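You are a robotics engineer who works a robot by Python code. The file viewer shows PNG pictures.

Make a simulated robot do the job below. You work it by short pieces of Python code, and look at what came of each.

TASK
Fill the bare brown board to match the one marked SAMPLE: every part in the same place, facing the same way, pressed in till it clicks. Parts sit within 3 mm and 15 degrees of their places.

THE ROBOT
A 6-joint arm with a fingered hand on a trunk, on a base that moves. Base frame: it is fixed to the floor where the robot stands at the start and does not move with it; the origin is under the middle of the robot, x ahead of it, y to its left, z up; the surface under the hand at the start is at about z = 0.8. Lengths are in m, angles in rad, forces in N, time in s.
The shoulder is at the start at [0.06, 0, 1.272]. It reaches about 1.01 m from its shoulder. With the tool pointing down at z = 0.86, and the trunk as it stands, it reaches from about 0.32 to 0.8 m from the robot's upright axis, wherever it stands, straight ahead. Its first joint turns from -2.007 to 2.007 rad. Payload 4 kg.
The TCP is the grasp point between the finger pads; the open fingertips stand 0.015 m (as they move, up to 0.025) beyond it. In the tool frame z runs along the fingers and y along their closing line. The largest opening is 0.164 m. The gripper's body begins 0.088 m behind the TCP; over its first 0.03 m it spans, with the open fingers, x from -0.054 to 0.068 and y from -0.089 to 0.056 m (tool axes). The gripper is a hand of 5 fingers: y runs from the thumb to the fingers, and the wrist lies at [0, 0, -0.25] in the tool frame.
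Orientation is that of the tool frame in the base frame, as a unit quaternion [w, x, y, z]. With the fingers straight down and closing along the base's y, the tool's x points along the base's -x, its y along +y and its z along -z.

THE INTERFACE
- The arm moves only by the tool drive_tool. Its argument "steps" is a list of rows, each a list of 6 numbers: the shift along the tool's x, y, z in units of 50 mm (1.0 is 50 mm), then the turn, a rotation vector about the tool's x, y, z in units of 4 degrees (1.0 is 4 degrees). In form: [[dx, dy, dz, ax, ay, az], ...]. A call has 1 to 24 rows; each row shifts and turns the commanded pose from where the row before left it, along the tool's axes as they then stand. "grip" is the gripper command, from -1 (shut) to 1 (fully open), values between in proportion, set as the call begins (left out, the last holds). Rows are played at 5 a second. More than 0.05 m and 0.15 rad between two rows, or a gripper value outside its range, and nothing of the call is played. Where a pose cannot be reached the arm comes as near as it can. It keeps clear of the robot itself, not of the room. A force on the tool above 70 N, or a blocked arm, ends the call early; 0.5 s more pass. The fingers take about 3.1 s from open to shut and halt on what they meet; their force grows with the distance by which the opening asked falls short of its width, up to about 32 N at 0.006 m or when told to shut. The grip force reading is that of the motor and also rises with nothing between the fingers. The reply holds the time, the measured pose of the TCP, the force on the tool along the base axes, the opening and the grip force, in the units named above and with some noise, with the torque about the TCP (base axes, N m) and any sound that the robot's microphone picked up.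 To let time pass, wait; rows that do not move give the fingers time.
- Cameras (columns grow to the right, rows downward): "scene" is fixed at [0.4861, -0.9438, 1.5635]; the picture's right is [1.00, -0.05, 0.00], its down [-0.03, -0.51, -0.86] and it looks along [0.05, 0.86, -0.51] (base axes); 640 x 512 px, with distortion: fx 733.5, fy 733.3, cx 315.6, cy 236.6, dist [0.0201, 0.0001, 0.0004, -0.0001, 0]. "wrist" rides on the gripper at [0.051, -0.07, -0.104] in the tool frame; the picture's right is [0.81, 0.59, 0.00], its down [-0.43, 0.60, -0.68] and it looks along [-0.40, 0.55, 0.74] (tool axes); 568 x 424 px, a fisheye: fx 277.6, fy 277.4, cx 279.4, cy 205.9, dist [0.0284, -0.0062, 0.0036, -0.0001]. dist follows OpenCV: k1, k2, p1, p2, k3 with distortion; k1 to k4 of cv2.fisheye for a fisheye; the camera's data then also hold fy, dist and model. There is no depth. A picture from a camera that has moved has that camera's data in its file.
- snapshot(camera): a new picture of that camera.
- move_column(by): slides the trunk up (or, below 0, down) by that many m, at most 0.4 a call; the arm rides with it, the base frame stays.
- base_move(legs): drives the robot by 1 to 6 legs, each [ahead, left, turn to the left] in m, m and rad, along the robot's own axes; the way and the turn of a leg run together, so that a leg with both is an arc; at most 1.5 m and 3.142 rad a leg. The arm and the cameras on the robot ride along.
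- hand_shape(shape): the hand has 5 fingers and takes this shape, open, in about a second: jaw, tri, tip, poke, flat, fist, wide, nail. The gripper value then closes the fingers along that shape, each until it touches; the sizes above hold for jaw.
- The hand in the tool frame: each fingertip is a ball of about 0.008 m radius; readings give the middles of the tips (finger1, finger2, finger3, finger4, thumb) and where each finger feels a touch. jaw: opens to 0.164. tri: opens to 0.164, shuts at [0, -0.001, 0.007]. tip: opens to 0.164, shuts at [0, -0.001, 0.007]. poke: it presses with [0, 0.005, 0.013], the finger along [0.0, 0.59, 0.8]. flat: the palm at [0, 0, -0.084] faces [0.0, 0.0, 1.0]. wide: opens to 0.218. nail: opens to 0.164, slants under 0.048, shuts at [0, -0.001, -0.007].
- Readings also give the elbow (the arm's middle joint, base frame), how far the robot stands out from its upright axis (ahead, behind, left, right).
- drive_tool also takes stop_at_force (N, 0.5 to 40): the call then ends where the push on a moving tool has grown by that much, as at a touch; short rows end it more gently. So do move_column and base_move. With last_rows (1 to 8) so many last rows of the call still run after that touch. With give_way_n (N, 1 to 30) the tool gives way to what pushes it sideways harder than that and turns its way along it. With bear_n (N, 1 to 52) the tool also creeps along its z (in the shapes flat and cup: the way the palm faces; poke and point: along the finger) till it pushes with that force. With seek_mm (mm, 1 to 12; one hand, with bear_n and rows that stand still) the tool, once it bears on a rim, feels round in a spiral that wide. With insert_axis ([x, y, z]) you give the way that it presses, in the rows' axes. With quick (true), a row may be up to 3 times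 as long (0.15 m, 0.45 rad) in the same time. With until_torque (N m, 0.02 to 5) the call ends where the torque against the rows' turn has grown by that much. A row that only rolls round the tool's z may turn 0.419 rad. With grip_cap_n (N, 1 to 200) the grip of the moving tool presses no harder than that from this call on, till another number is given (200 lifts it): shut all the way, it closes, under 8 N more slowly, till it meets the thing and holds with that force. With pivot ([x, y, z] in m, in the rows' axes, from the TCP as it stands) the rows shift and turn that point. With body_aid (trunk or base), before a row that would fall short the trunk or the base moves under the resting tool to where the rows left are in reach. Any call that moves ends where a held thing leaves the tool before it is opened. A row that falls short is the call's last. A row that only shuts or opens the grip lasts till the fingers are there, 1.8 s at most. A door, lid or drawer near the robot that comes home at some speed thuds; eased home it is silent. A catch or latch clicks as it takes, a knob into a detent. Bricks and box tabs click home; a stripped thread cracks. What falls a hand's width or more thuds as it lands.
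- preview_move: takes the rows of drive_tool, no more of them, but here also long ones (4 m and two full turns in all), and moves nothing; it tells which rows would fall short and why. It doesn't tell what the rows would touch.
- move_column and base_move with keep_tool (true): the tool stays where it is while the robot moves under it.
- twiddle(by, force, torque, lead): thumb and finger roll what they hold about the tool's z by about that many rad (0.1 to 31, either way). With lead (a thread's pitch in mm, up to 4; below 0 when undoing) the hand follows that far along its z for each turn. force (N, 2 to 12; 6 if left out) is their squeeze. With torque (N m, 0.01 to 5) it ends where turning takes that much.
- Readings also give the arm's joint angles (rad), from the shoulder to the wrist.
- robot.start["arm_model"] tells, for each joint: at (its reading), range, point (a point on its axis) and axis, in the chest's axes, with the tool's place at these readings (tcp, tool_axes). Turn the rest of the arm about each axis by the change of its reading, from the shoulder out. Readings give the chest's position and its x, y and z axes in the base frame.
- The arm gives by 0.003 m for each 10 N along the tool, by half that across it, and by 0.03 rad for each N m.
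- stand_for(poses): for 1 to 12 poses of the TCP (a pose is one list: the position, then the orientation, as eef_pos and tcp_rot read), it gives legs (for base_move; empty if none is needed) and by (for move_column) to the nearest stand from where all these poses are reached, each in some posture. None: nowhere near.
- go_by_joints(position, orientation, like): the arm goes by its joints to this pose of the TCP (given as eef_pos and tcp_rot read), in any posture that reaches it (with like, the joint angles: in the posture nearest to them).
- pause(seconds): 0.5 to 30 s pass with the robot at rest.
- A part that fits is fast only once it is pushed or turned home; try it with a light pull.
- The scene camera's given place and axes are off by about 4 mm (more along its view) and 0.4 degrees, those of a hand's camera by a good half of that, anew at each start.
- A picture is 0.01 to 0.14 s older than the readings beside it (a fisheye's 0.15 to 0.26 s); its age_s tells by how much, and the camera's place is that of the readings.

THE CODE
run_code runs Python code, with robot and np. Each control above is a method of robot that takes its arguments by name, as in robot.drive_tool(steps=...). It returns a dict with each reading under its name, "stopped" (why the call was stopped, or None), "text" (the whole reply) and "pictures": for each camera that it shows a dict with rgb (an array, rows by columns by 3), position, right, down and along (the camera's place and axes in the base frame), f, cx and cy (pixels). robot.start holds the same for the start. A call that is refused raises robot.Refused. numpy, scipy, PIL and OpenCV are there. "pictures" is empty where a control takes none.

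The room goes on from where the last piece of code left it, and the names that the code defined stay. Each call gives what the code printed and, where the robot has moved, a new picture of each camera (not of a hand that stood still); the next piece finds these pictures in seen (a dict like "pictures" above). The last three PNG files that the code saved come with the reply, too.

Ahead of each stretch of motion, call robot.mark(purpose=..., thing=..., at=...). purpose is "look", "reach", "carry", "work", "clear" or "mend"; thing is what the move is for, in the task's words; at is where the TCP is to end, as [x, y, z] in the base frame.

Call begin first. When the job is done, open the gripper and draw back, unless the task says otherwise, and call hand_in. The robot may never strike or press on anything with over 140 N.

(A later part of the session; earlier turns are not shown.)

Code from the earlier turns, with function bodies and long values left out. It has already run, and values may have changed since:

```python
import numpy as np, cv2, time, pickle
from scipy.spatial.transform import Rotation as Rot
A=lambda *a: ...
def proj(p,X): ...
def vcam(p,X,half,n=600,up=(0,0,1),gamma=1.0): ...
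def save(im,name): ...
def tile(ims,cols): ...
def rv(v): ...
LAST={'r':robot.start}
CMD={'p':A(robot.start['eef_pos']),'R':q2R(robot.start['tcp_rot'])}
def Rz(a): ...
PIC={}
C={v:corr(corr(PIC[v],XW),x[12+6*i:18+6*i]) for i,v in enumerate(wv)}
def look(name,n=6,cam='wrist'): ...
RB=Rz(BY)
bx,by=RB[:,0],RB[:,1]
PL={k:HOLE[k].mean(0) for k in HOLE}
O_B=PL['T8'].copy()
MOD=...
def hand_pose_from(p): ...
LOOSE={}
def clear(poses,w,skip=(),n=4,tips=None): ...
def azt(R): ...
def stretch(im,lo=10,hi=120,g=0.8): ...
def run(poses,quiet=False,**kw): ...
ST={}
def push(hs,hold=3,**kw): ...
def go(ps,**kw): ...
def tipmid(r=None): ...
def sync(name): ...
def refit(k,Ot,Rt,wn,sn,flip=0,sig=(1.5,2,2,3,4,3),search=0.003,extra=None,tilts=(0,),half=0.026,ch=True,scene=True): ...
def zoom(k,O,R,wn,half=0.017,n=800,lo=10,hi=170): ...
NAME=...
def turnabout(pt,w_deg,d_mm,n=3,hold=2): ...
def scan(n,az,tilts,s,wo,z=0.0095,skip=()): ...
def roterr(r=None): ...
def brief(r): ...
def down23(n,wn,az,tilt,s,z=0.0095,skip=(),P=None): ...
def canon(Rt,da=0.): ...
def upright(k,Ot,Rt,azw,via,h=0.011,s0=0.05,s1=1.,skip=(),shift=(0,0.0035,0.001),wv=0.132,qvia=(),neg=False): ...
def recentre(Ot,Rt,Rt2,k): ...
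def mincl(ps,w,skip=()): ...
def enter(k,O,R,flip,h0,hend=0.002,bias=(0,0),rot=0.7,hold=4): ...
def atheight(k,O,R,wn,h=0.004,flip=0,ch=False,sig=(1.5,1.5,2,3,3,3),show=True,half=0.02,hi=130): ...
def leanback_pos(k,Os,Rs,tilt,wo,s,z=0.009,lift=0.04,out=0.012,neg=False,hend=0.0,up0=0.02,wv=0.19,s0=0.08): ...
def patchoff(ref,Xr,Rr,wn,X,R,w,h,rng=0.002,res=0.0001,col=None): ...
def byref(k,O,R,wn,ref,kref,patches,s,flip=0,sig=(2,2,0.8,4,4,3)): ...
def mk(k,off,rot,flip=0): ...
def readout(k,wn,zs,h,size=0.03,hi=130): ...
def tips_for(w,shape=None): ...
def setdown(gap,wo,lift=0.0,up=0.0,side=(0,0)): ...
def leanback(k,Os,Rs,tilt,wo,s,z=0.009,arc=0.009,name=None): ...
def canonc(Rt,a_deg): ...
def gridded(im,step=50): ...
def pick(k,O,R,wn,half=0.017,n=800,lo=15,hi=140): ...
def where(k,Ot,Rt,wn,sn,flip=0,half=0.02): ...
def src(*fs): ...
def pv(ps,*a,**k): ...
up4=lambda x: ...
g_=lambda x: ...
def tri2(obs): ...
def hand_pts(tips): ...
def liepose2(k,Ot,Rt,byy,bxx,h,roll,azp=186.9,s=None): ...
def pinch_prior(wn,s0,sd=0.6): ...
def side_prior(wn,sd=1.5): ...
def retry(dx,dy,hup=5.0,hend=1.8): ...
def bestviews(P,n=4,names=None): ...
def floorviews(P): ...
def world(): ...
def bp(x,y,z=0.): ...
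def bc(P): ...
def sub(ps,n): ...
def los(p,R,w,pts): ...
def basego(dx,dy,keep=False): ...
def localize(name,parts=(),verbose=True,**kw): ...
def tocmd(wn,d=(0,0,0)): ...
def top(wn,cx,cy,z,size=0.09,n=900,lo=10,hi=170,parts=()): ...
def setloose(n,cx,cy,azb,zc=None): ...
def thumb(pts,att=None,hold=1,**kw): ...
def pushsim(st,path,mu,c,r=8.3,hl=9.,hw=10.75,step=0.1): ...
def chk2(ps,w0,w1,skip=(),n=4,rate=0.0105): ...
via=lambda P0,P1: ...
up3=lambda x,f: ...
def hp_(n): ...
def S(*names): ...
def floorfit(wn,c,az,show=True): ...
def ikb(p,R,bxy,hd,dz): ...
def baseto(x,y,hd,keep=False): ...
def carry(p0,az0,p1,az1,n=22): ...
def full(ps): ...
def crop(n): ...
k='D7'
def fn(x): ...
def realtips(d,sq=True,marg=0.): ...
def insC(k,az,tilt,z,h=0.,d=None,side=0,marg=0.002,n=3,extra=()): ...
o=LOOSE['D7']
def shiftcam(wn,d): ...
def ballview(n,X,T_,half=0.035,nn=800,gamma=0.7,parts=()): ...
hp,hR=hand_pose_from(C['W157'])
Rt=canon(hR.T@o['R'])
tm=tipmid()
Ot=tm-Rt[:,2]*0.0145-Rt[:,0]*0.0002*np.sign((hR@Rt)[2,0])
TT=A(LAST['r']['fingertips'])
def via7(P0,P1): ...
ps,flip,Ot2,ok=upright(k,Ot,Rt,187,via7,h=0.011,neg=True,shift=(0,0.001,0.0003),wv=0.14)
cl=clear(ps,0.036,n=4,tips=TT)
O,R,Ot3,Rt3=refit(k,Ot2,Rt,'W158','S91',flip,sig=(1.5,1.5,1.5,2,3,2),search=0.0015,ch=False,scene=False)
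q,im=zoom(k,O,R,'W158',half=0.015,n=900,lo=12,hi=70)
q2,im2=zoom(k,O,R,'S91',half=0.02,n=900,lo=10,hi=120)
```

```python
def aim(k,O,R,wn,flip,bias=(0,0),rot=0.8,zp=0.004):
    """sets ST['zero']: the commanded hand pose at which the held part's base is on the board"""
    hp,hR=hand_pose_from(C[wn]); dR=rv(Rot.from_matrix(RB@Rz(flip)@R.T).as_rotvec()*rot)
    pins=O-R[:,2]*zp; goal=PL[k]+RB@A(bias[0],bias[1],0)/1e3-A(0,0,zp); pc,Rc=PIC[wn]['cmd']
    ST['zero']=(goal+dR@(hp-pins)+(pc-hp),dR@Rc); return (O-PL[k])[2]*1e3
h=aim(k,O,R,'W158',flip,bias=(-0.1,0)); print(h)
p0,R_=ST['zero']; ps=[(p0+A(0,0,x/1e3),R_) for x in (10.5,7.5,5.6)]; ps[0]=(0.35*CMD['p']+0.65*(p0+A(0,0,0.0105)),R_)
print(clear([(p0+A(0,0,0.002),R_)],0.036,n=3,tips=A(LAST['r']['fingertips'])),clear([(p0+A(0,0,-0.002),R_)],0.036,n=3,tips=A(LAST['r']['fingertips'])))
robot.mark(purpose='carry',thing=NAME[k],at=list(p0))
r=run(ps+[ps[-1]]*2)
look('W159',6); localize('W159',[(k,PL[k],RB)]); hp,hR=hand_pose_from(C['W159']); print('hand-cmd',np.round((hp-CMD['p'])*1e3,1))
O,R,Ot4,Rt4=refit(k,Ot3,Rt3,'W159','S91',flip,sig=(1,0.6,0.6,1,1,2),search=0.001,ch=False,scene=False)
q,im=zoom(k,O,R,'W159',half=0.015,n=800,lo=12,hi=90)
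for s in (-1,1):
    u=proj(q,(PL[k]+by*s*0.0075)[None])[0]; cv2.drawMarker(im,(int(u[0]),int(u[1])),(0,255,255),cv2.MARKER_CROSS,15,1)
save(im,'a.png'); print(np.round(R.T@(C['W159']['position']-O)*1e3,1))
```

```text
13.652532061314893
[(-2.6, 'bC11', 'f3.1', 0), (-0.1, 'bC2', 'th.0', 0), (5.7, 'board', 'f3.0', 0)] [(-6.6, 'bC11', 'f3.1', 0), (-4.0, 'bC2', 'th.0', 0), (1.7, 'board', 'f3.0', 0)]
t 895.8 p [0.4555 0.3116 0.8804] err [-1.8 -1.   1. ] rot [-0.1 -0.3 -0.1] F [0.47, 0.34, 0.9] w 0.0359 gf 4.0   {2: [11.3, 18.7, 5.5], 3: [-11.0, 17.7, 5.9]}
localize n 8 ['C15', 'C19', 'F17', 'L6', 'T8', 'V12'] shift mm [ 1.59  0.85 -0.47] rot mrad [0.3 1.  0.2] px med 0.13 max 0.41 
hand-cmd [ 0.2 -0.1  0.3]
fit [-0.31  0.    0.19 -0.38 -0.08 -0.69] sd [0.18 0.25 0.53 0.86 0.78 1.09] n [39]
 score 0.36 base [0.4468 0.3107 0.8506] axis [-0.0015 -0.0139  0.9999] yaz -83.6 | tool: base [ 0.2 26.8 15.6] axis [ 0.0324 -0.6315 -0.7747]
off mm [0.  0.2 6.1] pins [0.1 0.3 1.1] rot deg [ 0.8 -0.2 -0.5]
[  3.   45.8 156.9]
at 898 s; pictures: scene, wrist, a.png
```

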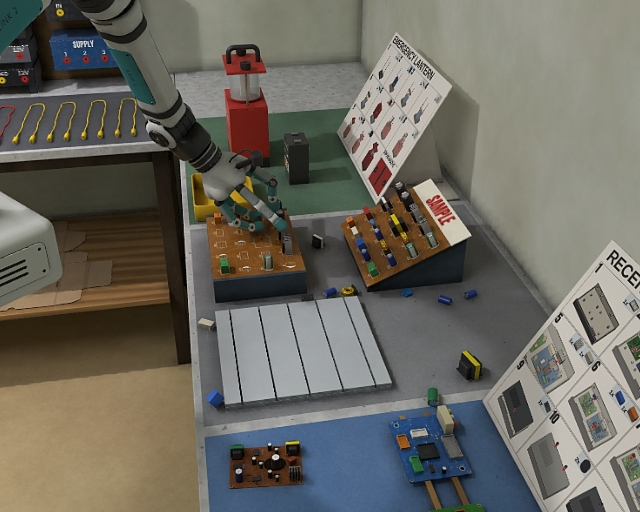

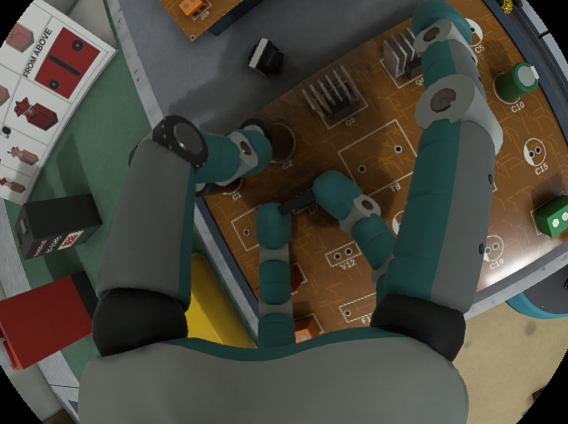

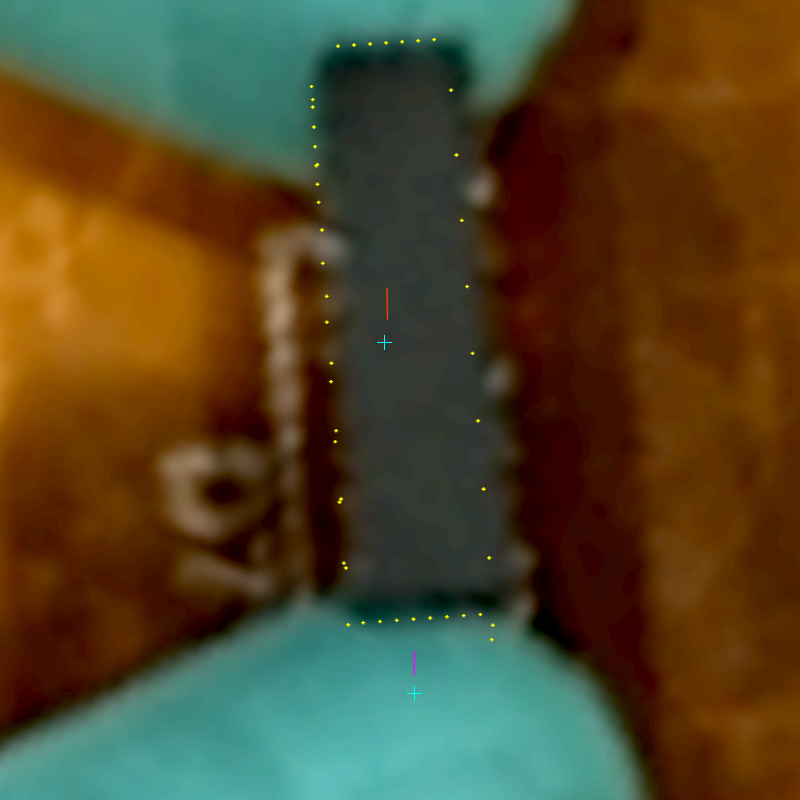

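```python
def crop2(n,x0=250,y0=155,w=100,lo=10,hi=120,sc=6.4):
    im=C[n]['rgb'][y0:y0+w,x0:x0+w]; return stretch(cv2.resize(im,None,fx=sc,fy=sc,interpolation=cv2.INTER_CUBIC),lo,hi,0.7).copy()
a,b=crop2('W158'),crop2('W159'); ga,gb=a[...,1],b[...,1]
look('S92',8,'scene')
save(tile([a,b,np.dstack([ga,gb,gb]),vcam(C['S92'],PL['D7']+A(0,0,0.015)-bx*0.015,0.05,640,gamma=0.6)['rgb'],stretch(vcam(C['W159'],PL['C11']+A(0,0,0.018),0.03,640)['rgb'],10,130,0.7),stretch(vcam(C['W159'],PL['C2']+A(0,0,0.034),0.03,640)['rgb'],10,130,0.7)],3),'a.png')
print(LAST['r']['moment'],LAST['r'].get('mean moment'),LAST['r']['text'][:600])
```

```text
[0.07, 0.05, 0.01] None t: 895.8
eef_pos: [0.4555, 0.3116, 0.8804]
tcp_rot: [-0.244, 0.701, -0.628, 0.233]
wrist_force: [0.0, 0.0, 0.2]
mean force: [0.47, 0.34, 0.9]
moment: [0.07, 0.05, 0.01]
width: 0.0359
grasp_force: 4.0
shape: tip
fingertips: [[0.0956, -0.0308, 0.002], [0.0184, 0.0193, 0.0056], [-0.0173, 0.0173, 0.0064], [-0.0952, -0.0311, 0.0021], [0.0, -0.0203, 0.0038]]
touch: [-, [0.0113, 0.0187, 0.0055], [-0.011, 0.0177, 0.0059], -, -]
joint angles: [-0.407, 1.089, 0.0, 1.541, 1.798, -0.623, 2.265]
elbow: [0.2101, 0.0819, 1.4079]
joints allow a turn about the tool's z of: [0.698, -5.236]
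trunk travel left (do
at 902 s; pictures: a.png
```

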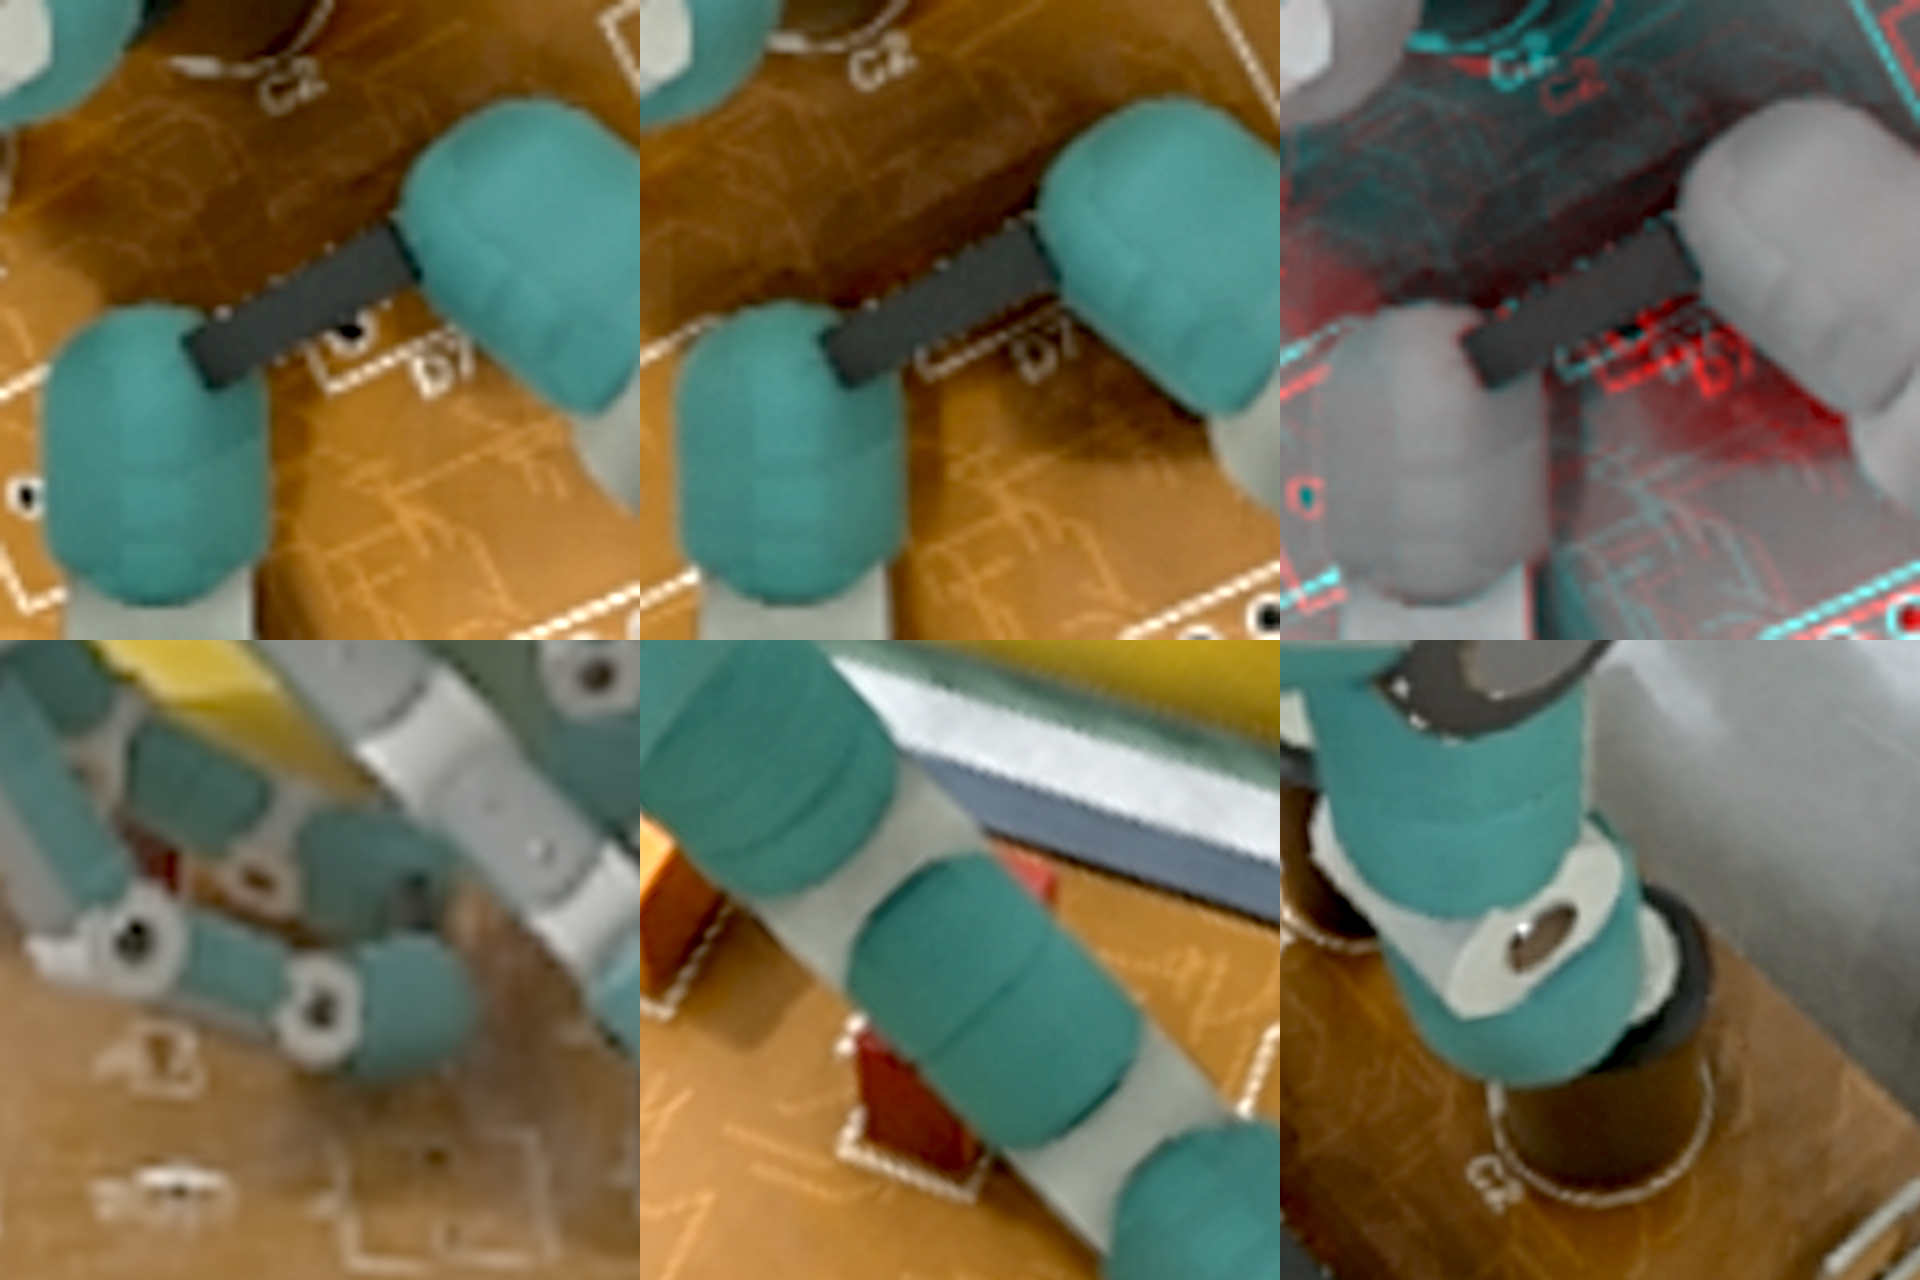

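```python
pt=PL[k]+A(0,0,0.0014)+RB@A(0.0005,0.0002,0)
robot.mark(purpose='carry',thing=NAME[k],at=list(ST['zero'][0]))
r=turnabout(pt,(0,7,0),(-0.45,-0.2,-0.6),n=3,hold=4); print(r['moment'],np.round(A(r['fingertips'])[[1,2,4]]*1e3,1).tolist(),'h',(CMD['p']-ST['zero'][0])[2]*1e3)
def peek(wn,Ot,Rt,half=0.015,hi=100,n=800):
    look(wn,6); localize(wn,[(k,PL[k],RB)]); hp,hR=hand_pose_from(C[wn]); O,R=hp+hR@Ot,hR@Rt
    print('hand-cmd',np.round((hp-CMD['p'])*1e3,1),'off',np.round(RB.T@(O-PL[k])*1e3,1),'pins',np.round(RB.T@(O-R[:,2]*0.004-PL[k])*1e3,1))
    q,im=zoom(k,O,R,wn,half=half,n=n,lo=12,hi=hi)
    for s in (-1,1):
        u=proj(q,(PL[k]+by*s*MOD[k]['pitch']/2e3)[None])[0]; cv2.drawMarker(im,(int(u[0]),int(u[1])),(0,255,255),cv2.MARKER_CROSS,15,1)
    return O,R,im
O,R,im=peek('W160',Ot4,Rt4); save(tile([im,cv2.resize(crop2('W160'),(800,800))],2),'a.png')
```

```text
t 903.4 p [0.4592 0.3105 0.8798] err [-1.7 -2.4  2.5] rot [ 0.  -0.2  0. ] F [-0.86, -0.99, 3.39] w 0.0346 gf 4.5   {2: [10.9, 18.6, 5.7], 3: [-10.7, 18.3, 6.0], 5: [-4.2, -19.6, 12.4]}
[0.08, -0.06, -0.07] [[18.4, 19.3, 5.6], [-17.3, 17.3, 6.4], [-0.6, -19.5, 4.5]] h 5.000000000000004
localize n 7 ['C15', 'F17', 'L6', 'T8', 'V12'] shift mm [ 2.18  0.6  -0.59] rot mrad [-4.4  0.3 -1.4] px med 0.08 max 0.34 
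hand-cmd [ 0.  -0.1  1.7] off [-0.2 -0.   7. ] pins [-0.7  0.1  3.1]
at 905 s; pictures: scene, wrist, a.png
```

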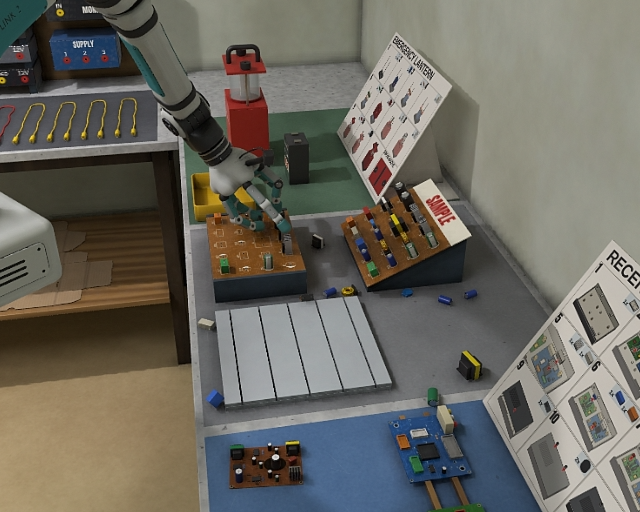

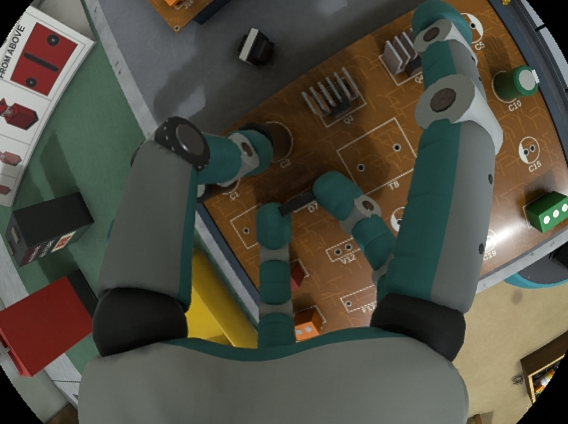

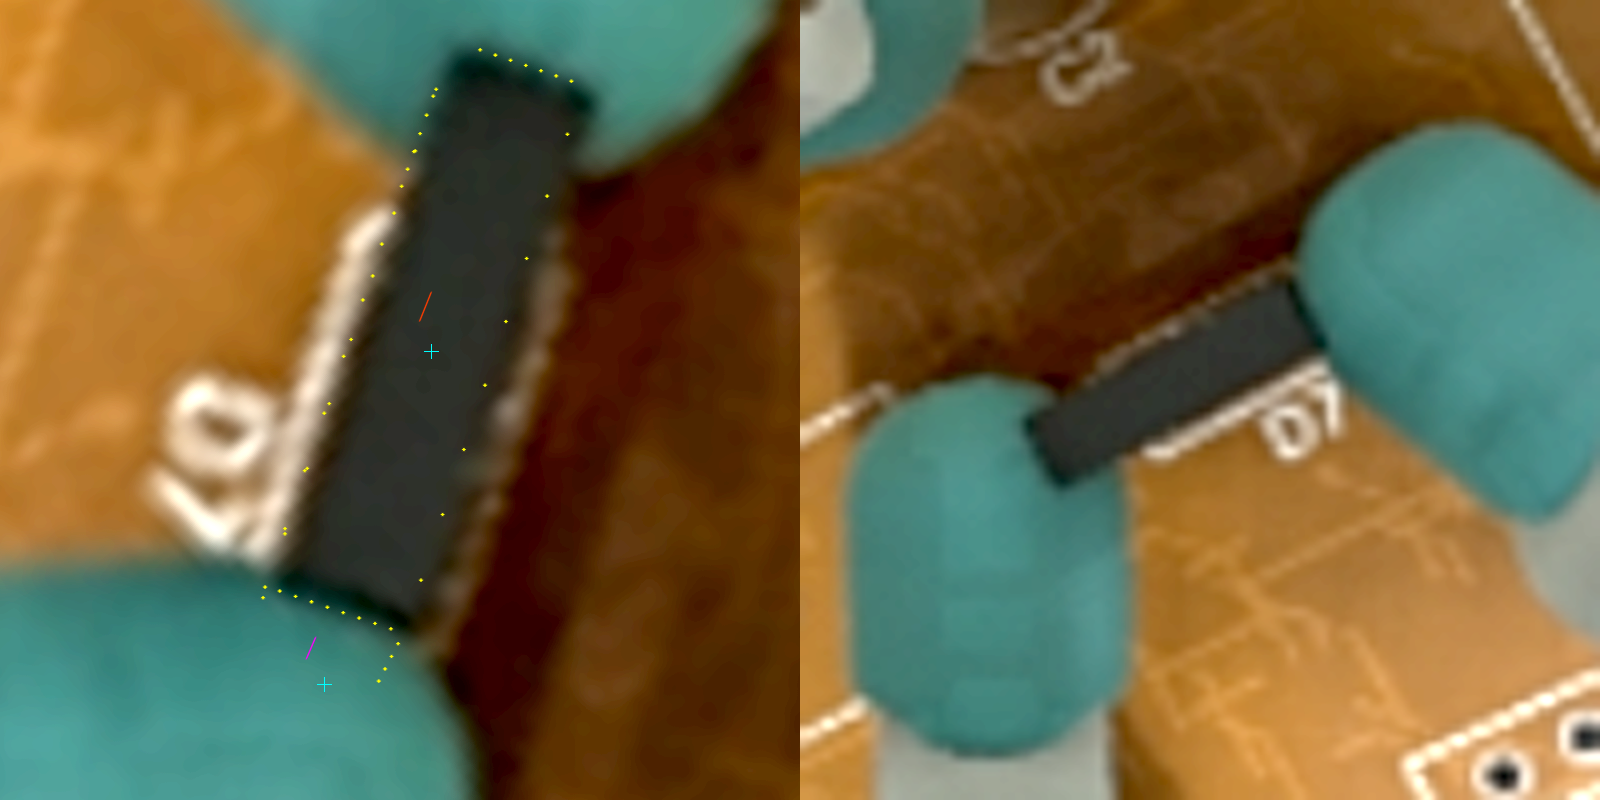

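```python
hp,hR=hand_pose_from(C['W160']); print(MOD['C2']['g'],MOD['C11']['g'])
NAIL=A([(-4.2,-20.2,12.7),(4.2,-20.2,12.7)])/1e3
print('nail now',np.round((hp+NAIL@hR.T-O_B)@RB*1e3,1))
TT=A([[0.0956,-0.0308,0.002],[0.0178,0.019,0.0056],[-0.017,0.0185,0.006],[-0.0952,-0.0311,0.0021],[0.0,-0.0203,0.0038]])
h9,R9=hand_pose_from(C['W159']); print('f3 at W159',clear([(h9,R9)],0.036,n=2,tips=TT),np.round((h9+NAIL@R9.T-O_B)@RB*1e3,1)[0])
Ot5=Ot4+hR.T@(bx*0.00055); pinT=Ot5-Rt4[:,2]*0.004       # middle between the pin tips, tool frame
print('pins now',np.round(RB.T@(hp+hR@pinT-PL[k])*1e3,1))
for dt in (-7,-9,-11):
  for sl in (0,4,6,8):
    Rn=rv(RB@np.radians([sl,0,0]))@rv(RB@np.radians([0,dt,0]))@hR; pn=PL[k]+A(0,0,-0.0015)-Rn@pinT
    cl=clear([(pn,Rn)],0.036,n=3,tips=TT,skip=['bC2'])
    print(dt,sl,'tilt %.1f'%azt(Rn)[1],'thumb gap',np.round((pn+NAIL@Rn.T-O_B)[:,2]*1e3-34.2,1),cl)
```

```text
[('c', 10.3, 0, 33.300000000000004), ('c', 7.3, 33.290000000000006, 34.2), ('b', -4.738, 4.738, 7.107, 10.506, 0.5, 34.2)] [('b', -5.2, 5.2, -12.75, 12.75, 0, 18.3)]
nail now [[38.1 53.3 34.4]
 [38.  44.9 34.6]]
f3 at W159 [(1.4, 'bC11', 'f3.1', 0), (3.5, 'bC2', 'th.0', 0)] [34.6 53.6 38.1]
pins now [-0.1  0.1  3.1]
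-7 0 tilt 39.1 thumb gap [0.1 0.3] [(-2.0, 'bC11', 'f3.1', 0), (6.9, 'board', 'f3.0', 0), (13.1, 'bQ4', 'f1.0', 0)]
-7 4 tilt 39.0 thumb gap [ 0.3 -0.1] [(-0.0, 'bC11', 'f3.1', 0), (6.2, 'board', 'f2.0', 0), (6.4, 'bQ4', 'f1.0', 0)]
-7 6 tilt 39.0 thumb gap [ 0.4 -0.4] [(1.0, 'bC11', 'f3.1', 0), (3.0, 'bQ4', 'f1.0', 0), (5.6, 'board', 'f2.0', 0)]
-7 8 tilt 39.0 thumb gap [ 0.4 -0.7] [(-0.5, 'bQ4', 'f1.0', 0), (2.1, 'bC11', 'f3.1', 0), (4.9, 'board', 'f2.0', 0)]
-9 0 tilt 41.1 thumb gap [1.3 1.4] [(-3.3, 'bC11', 'f3.1', 0), (6.9, 'board', 'f3.0', 0), (12.2, 'bJ16', 'f3.2', 0)]
-9 4 tilt 41.0 thumb gap [1.5 1. ] [(-1.2, 'bC11', 'f3.1', 0), (6.2, 'board', 'f2.0', 0), (7.9, 'bQ4', 'f1.0', 0)]
-9 6 tilt 41.0 thumb gap [1.5 0.8] [(-0.2, 'bC11', 'f3.1', 0), (4.6, 'bQ4', 'f1.0', 0), (5.5, 'board', 'f2.0', 0)]
-9 8 tilt 41.0 thumb gap [1.5 0.5] [(0.8, 'bC11', 'f3.1', 0), (1.3, 'bQ4', 'f1.0', 0), (4.8, 'board', 'f2.0', 0)]
-11 0 tilt 43.1 thumb gap [2.4 2.5] [(-4.6, 'bC11', 'f3.1', 0), (6.9, 'board', 'f3.0', 0), (10.3, 'bJ16', 'f3.2', 0)]
-11 4 tilt 43.0 thumb gap [2.6 2.2] [(-2.5, 'bC11', 'f3.1', 0), (6.1, 'board', 'f2.0', 0), (9.5, 'bQ4', 'f1.0', 0)]
-11 6 tilt 43.0 thumb gap [2.6 1.9] [(-1.5, 'bC11', 'f3.1', 0), (5.4, 'board', 'f2.0', 0), (6.3, 'bQ4', 'f1.0', 0)]
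-11 8 tilt 43.0 thumb gap [2.6 1.6] [(-0.4, 'bC11', 'f3.1', 0), (3.1, 'bQ4', 'f1.0', 0), (4.8, 'board', 'f2.0', 0)]
at 905 s; pictures: none, as the robot has not moved
```

```python
Rn=rv(RB@np.radians([4.5,0,0]))@rv(RB@np.radians([0,-7,0]))@hR; e0=A(0.0002,-0.0001,0.0003)
Rcmd=Rn@hR.T@CMD['R']
pz0=PL[k]+A(0,0,-0.004)-Rn@pinT-e0+RB@A(0,-0.0001,0); ST['zero']=(pz0,Rcmd)
pc,Rc=CMD['p'].copy(),CMD['R'].copy(); ps=[]
for u in (0.4,0.8,1):
    Ru=Rc@rv(Rot.from_matrix(Rc.T@Rcmd).as_rotvec()*u); P_=(pc+Rc@pinT)*(1-u)+(pz0+A(0,0,0.0056)+Rcmd@pinT)*u; ps.append((P_-Ru@pinT,Ru))
robot.mark(purpose='carry',thing=NAME[k],at=list(pz0))
r=run(ps+[(pz0+A(0,0,0.0053),Rcmd)]*3)
O,R,im=peek('W161',Ot5,Rt4); save(tile([im,cv2.resize(crop2('W161'),(800,800))],2),'a.png')
```

```text
t 906.9 p [0.4559 0.3065 0.8786] err [-1.3 -3.1  0.2] rot [-0.1 -0.2  0.1] F [-0.08, 0.1, 0.31] w 0.0358 gf 4.4   {2: [11.6, 19.9, 5.5], 3: [-11.0, 18.0, 6.1]}
localize n 8 ['C15', 'C19', 'F17', 'L6', 'T8', 'V12'] shift mm [ 1.22  0.22 -1.73] rot mrad [-0.9 -0.8 -1.5] px med 0.08 max 0.38 
hand-cmd [-0.1 -0.5  0.1] off [-0.3 -1.   5.1] pins [-0.3 -0.6  1.1]
at 909 s; pictures: scene, wrist, a.png
```

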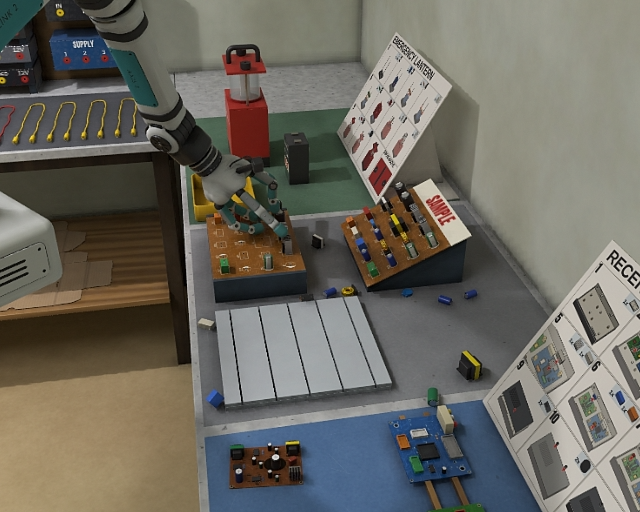

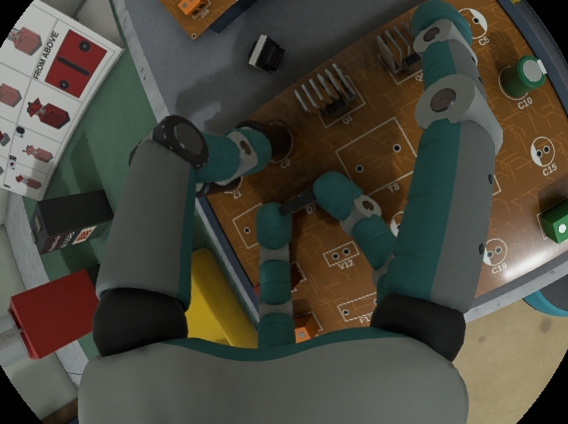

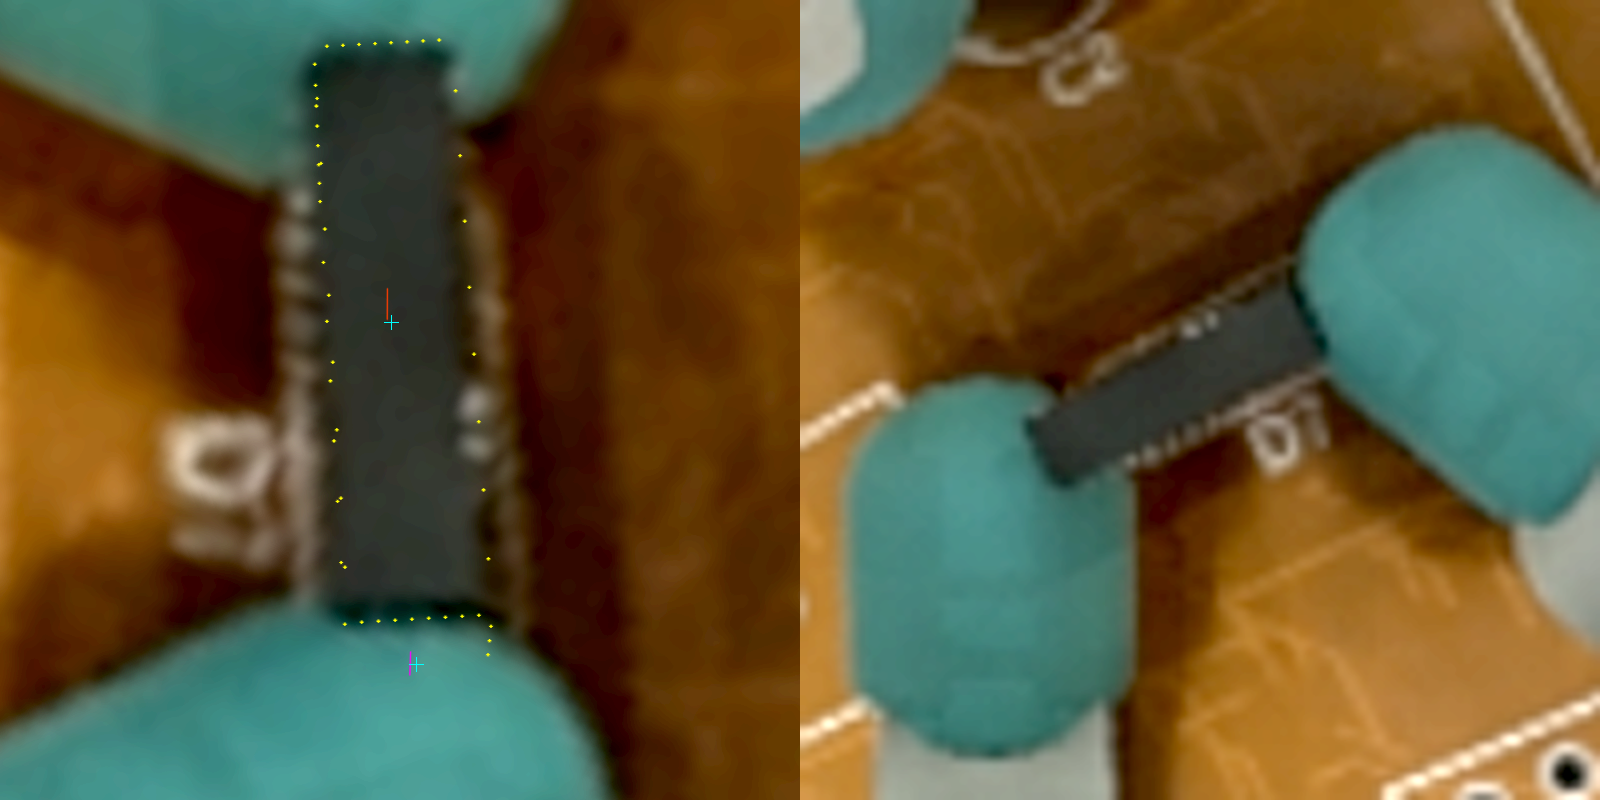

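```python
p0,R_=ST['zero']; ST['zero']=(p0+RB@A(0.00035,0.00055,0),R_)
robot.mark(purpose='work',thing=NAME[k],at=list(ST['zero'][0]))
r=push([5.2,4.6,3.7,3.0,2.4],hold=4); print(r['moment'],np.round(A(r['fingertips'])[[1,2,4]]*1e3,1).tolist())
O,R,im=peek('W162',Ot5,Rt4)
a,b=crop2('W161'),crop2('W162')
save(tile([im,cv2.resize(np.dstack([a[...,1],b[...,1],b[...,1]]),(800,800))],2),'a.png')
```

```text
t 911.0 p [0.4568 0.3092 0.8776] err [-0.7 -1.   2.1] rot [0.1 0.  0. ] F [0.25, 0.41, 2.35] w 0.035 gf 4.7   {2: [11.5, 19.0, 5.7], 3: [-11.0, 18.2, 5.3], 5: [-0.2, -15.1, 11.3]}
[0.05, 0.05, -0.03] [[16.7, 19.7, 6.0], [-17.0, 17.3, 5.5], [0.3, -19.8, 5.2]]
localize n 8 ['C15', 'C19', 'F17', 'L6', 'T8', 'V12'] shift mm [ 0.8   0.07 -0.12] rot mrad [-1.5  0.2 -1.3] px med 0.08 max 0.38 
hand-cmd [ 0.3 -0.5  1.1] off [ 0.4 -0.3  3.2] pins [ 0.4  0.1 -0.8]
at 913 s; pictures: scene, wrist, a.png
```

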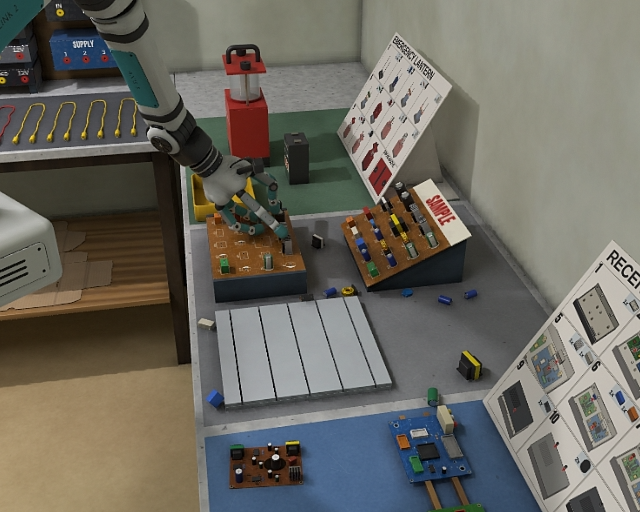

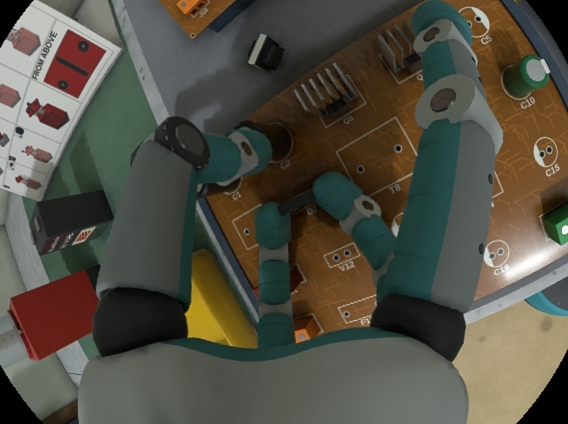

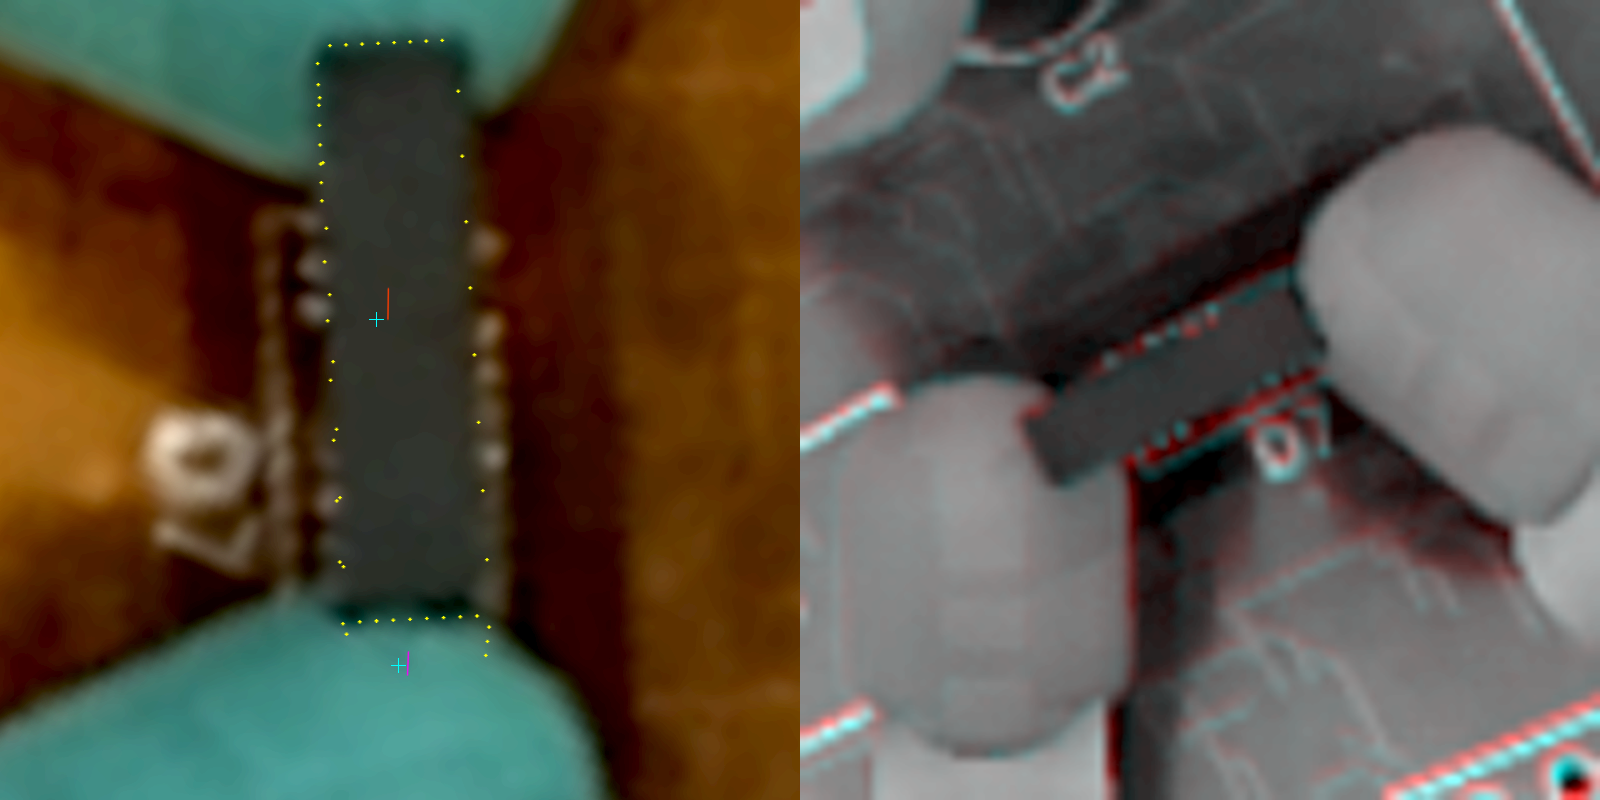

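```python
p0,R_=ST['zero']; ST['zero']=(p0+RB@A(-0.0005,0.0,0),R_)
r=push([1.6,0.7,-0.2],hold=4); print(r['moment'],np.round(A(r['fingertips'])[[1,2,4]]*1e3,1).tolist())
O,R,im=peek('W163',Ot5,Rt4)
a,b=crop2('W161'),crop2('W163')
save(tile([im,cv2.resize(np.dstack([a[...,1],b[...,1],b[...,1]]),(800,800))],2),'a.png')
```

```text
t 916.3 p [0.4565 0.3092 0.8771] err [-0.5 -0.9  4.2] rot [0.2 0.1 0. ] F [0.07, -0.06, 7.89] w 0.0344 gf 4.7   {2: [11.4, 19.2, 5.7], 3: [-28.5, 43.8, -17.6], 5: [2.6, -20.1, 13.1]}
[0.08, 0.11, -0.04] [[16.2, 19.0, 6.4], [-17.0, 17.3, 5.5], [0.3, -19.8, 5.2]]
localize n 8 ['C15', 'C19', 'F17', 'L6', 'T8', 'V12'] shift mm [ 3.2  -0.35  0.51] rot mrad [-1.5  1.1 -0.1] px med 0.09 max 0.42 
hand-cmd [ 0.4 -0.4  3.2] off [ 0.1 -0.1  2.6] pins [ 0.1  0.3 -1.3]
at 918 s; pictures: scene, wrist, a.png
```

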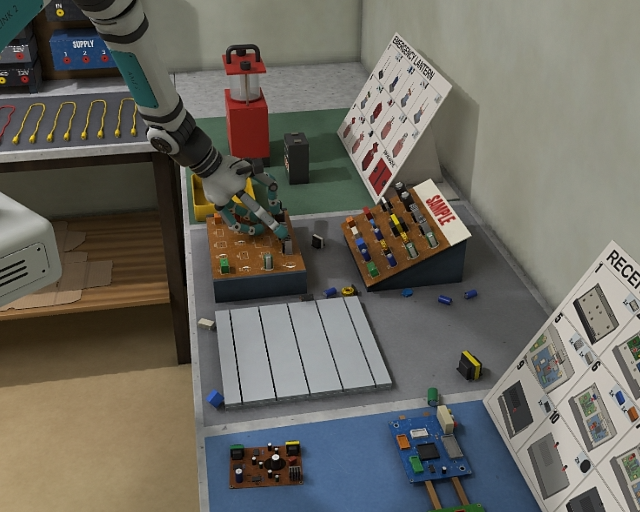

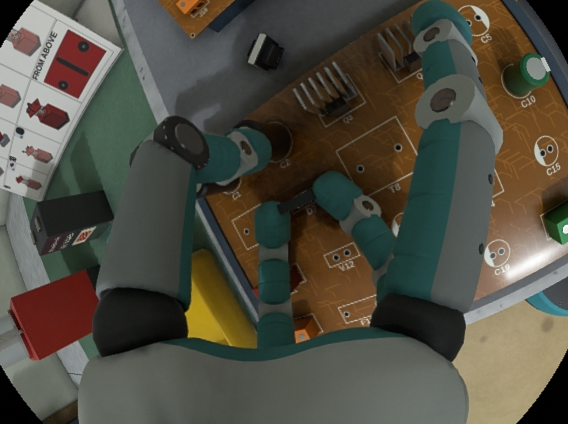

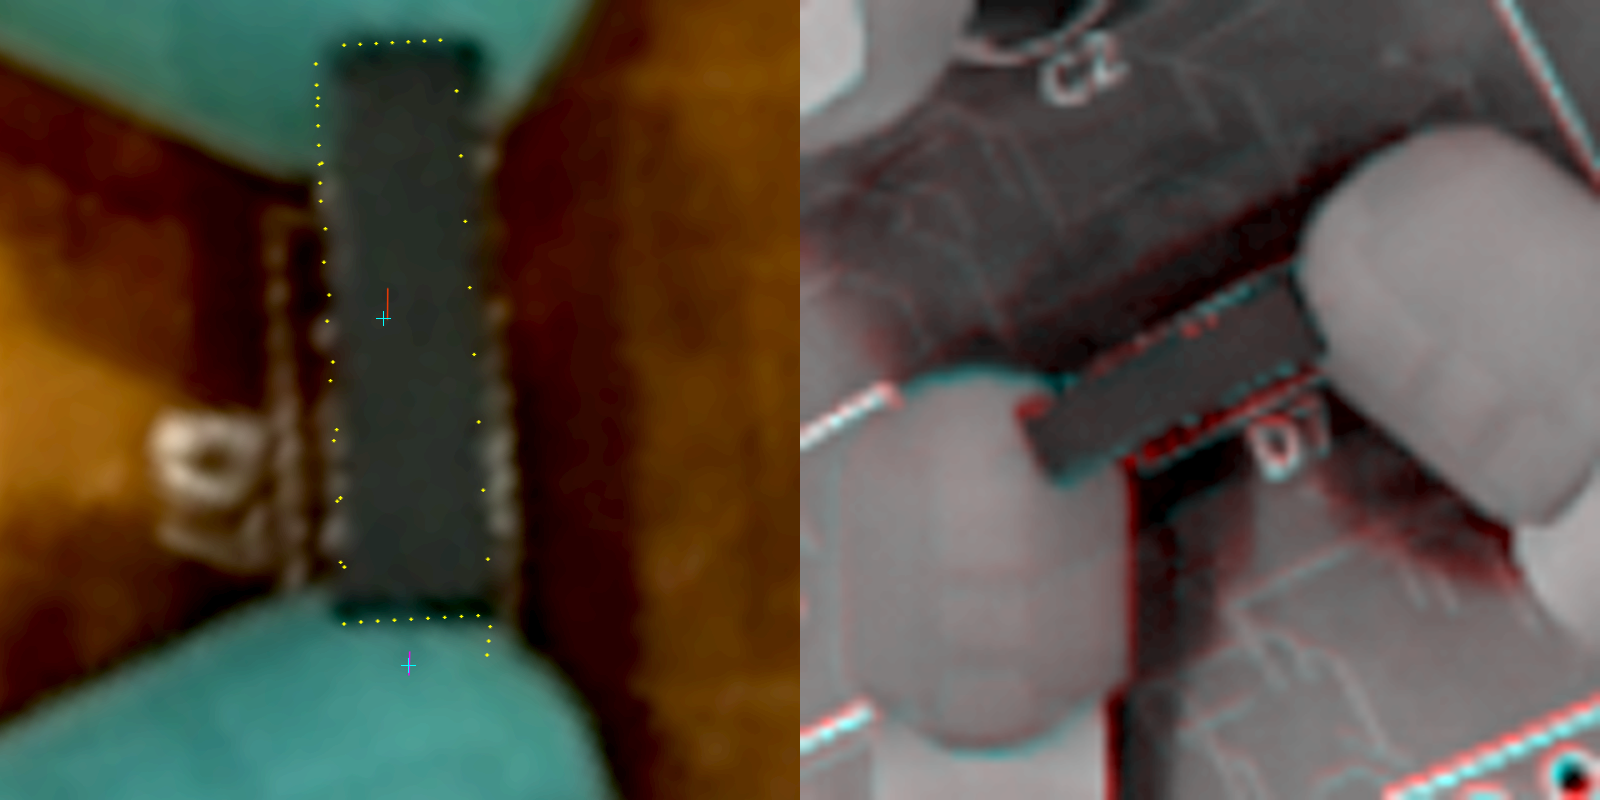

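```python
p0,R_=ST['zero']; hp,hR=hand_pose_from(C['W162'])
pt=PL[k]+A(0,0,-0.0005)-A(0.0003,-0.0005,0.0011)      # pin line in commanded terms
pc=p0+A(0,0,0.0024); ps=[(p0+A(0,0,0.0012),R_),(pc,R_)]
for u in (0.4,0.8,1):
    dR=rv(RB@np.radians([0,3.5,0])*u); Ru=dR@R_; ps.append((pt+dR@(pc-pt)-Ru[:,1]*0.0012*u,Ru))
ST['zero']=(ps[-1][0]-A(0,0,0.0024),ps[-1][1])
r=run(ps+[ps[-1]]*4,grip_cap_n=2.0); print(r['moment'],np.round(A(r['fingertips'])*1e3,1).tolist())
O,R,im=peek('W164',Ot5+A(0,0.0012,0),Rt4)
a,b=crop2('W161'),crop2('W164')
save(tile([im,cv2.resize(np.dstack([a[...,1],b[...,1],b[...,1]]),(800,800))],2),'a.png')
```

```text
t 922.2 p [0.4575 0.3083 0.8774] err [-2.4 -2.1  1.9] rot [ 0.2 -0.4 -0.2] F [-1.0, -0.08, 1.81] w 0.0359 gf 1.7   {2: [10.8, 20.9, 7.0], 3: [-11.1, 18.2, 6.5], 5: [2.2, -19.8, 13.3]}
[0.0, -0.02, -0.05] [[104.7, -34.3, -3.5], [18.4, 21.3, 6.4], [-16.8, 18.8, 6.1], [-105.0, -33.4, -4.3], [-0.5, -21.7, 5.5]]
localize n 7 ['C15', 'C19', 'L6', 'T8', 'V12'] shift mm [1.65 0.5  0.54] rot mrad [ 1.3 -0.1 -0.8] px med 0.07 max 0.41 
hand-cmd [-0.1 -0.3  1.3] off [ 0.1 -0.1  3.3] pins [-0.1  0.3 -0.7]
at 924 s; pictures: scene, wrist, a.png
```

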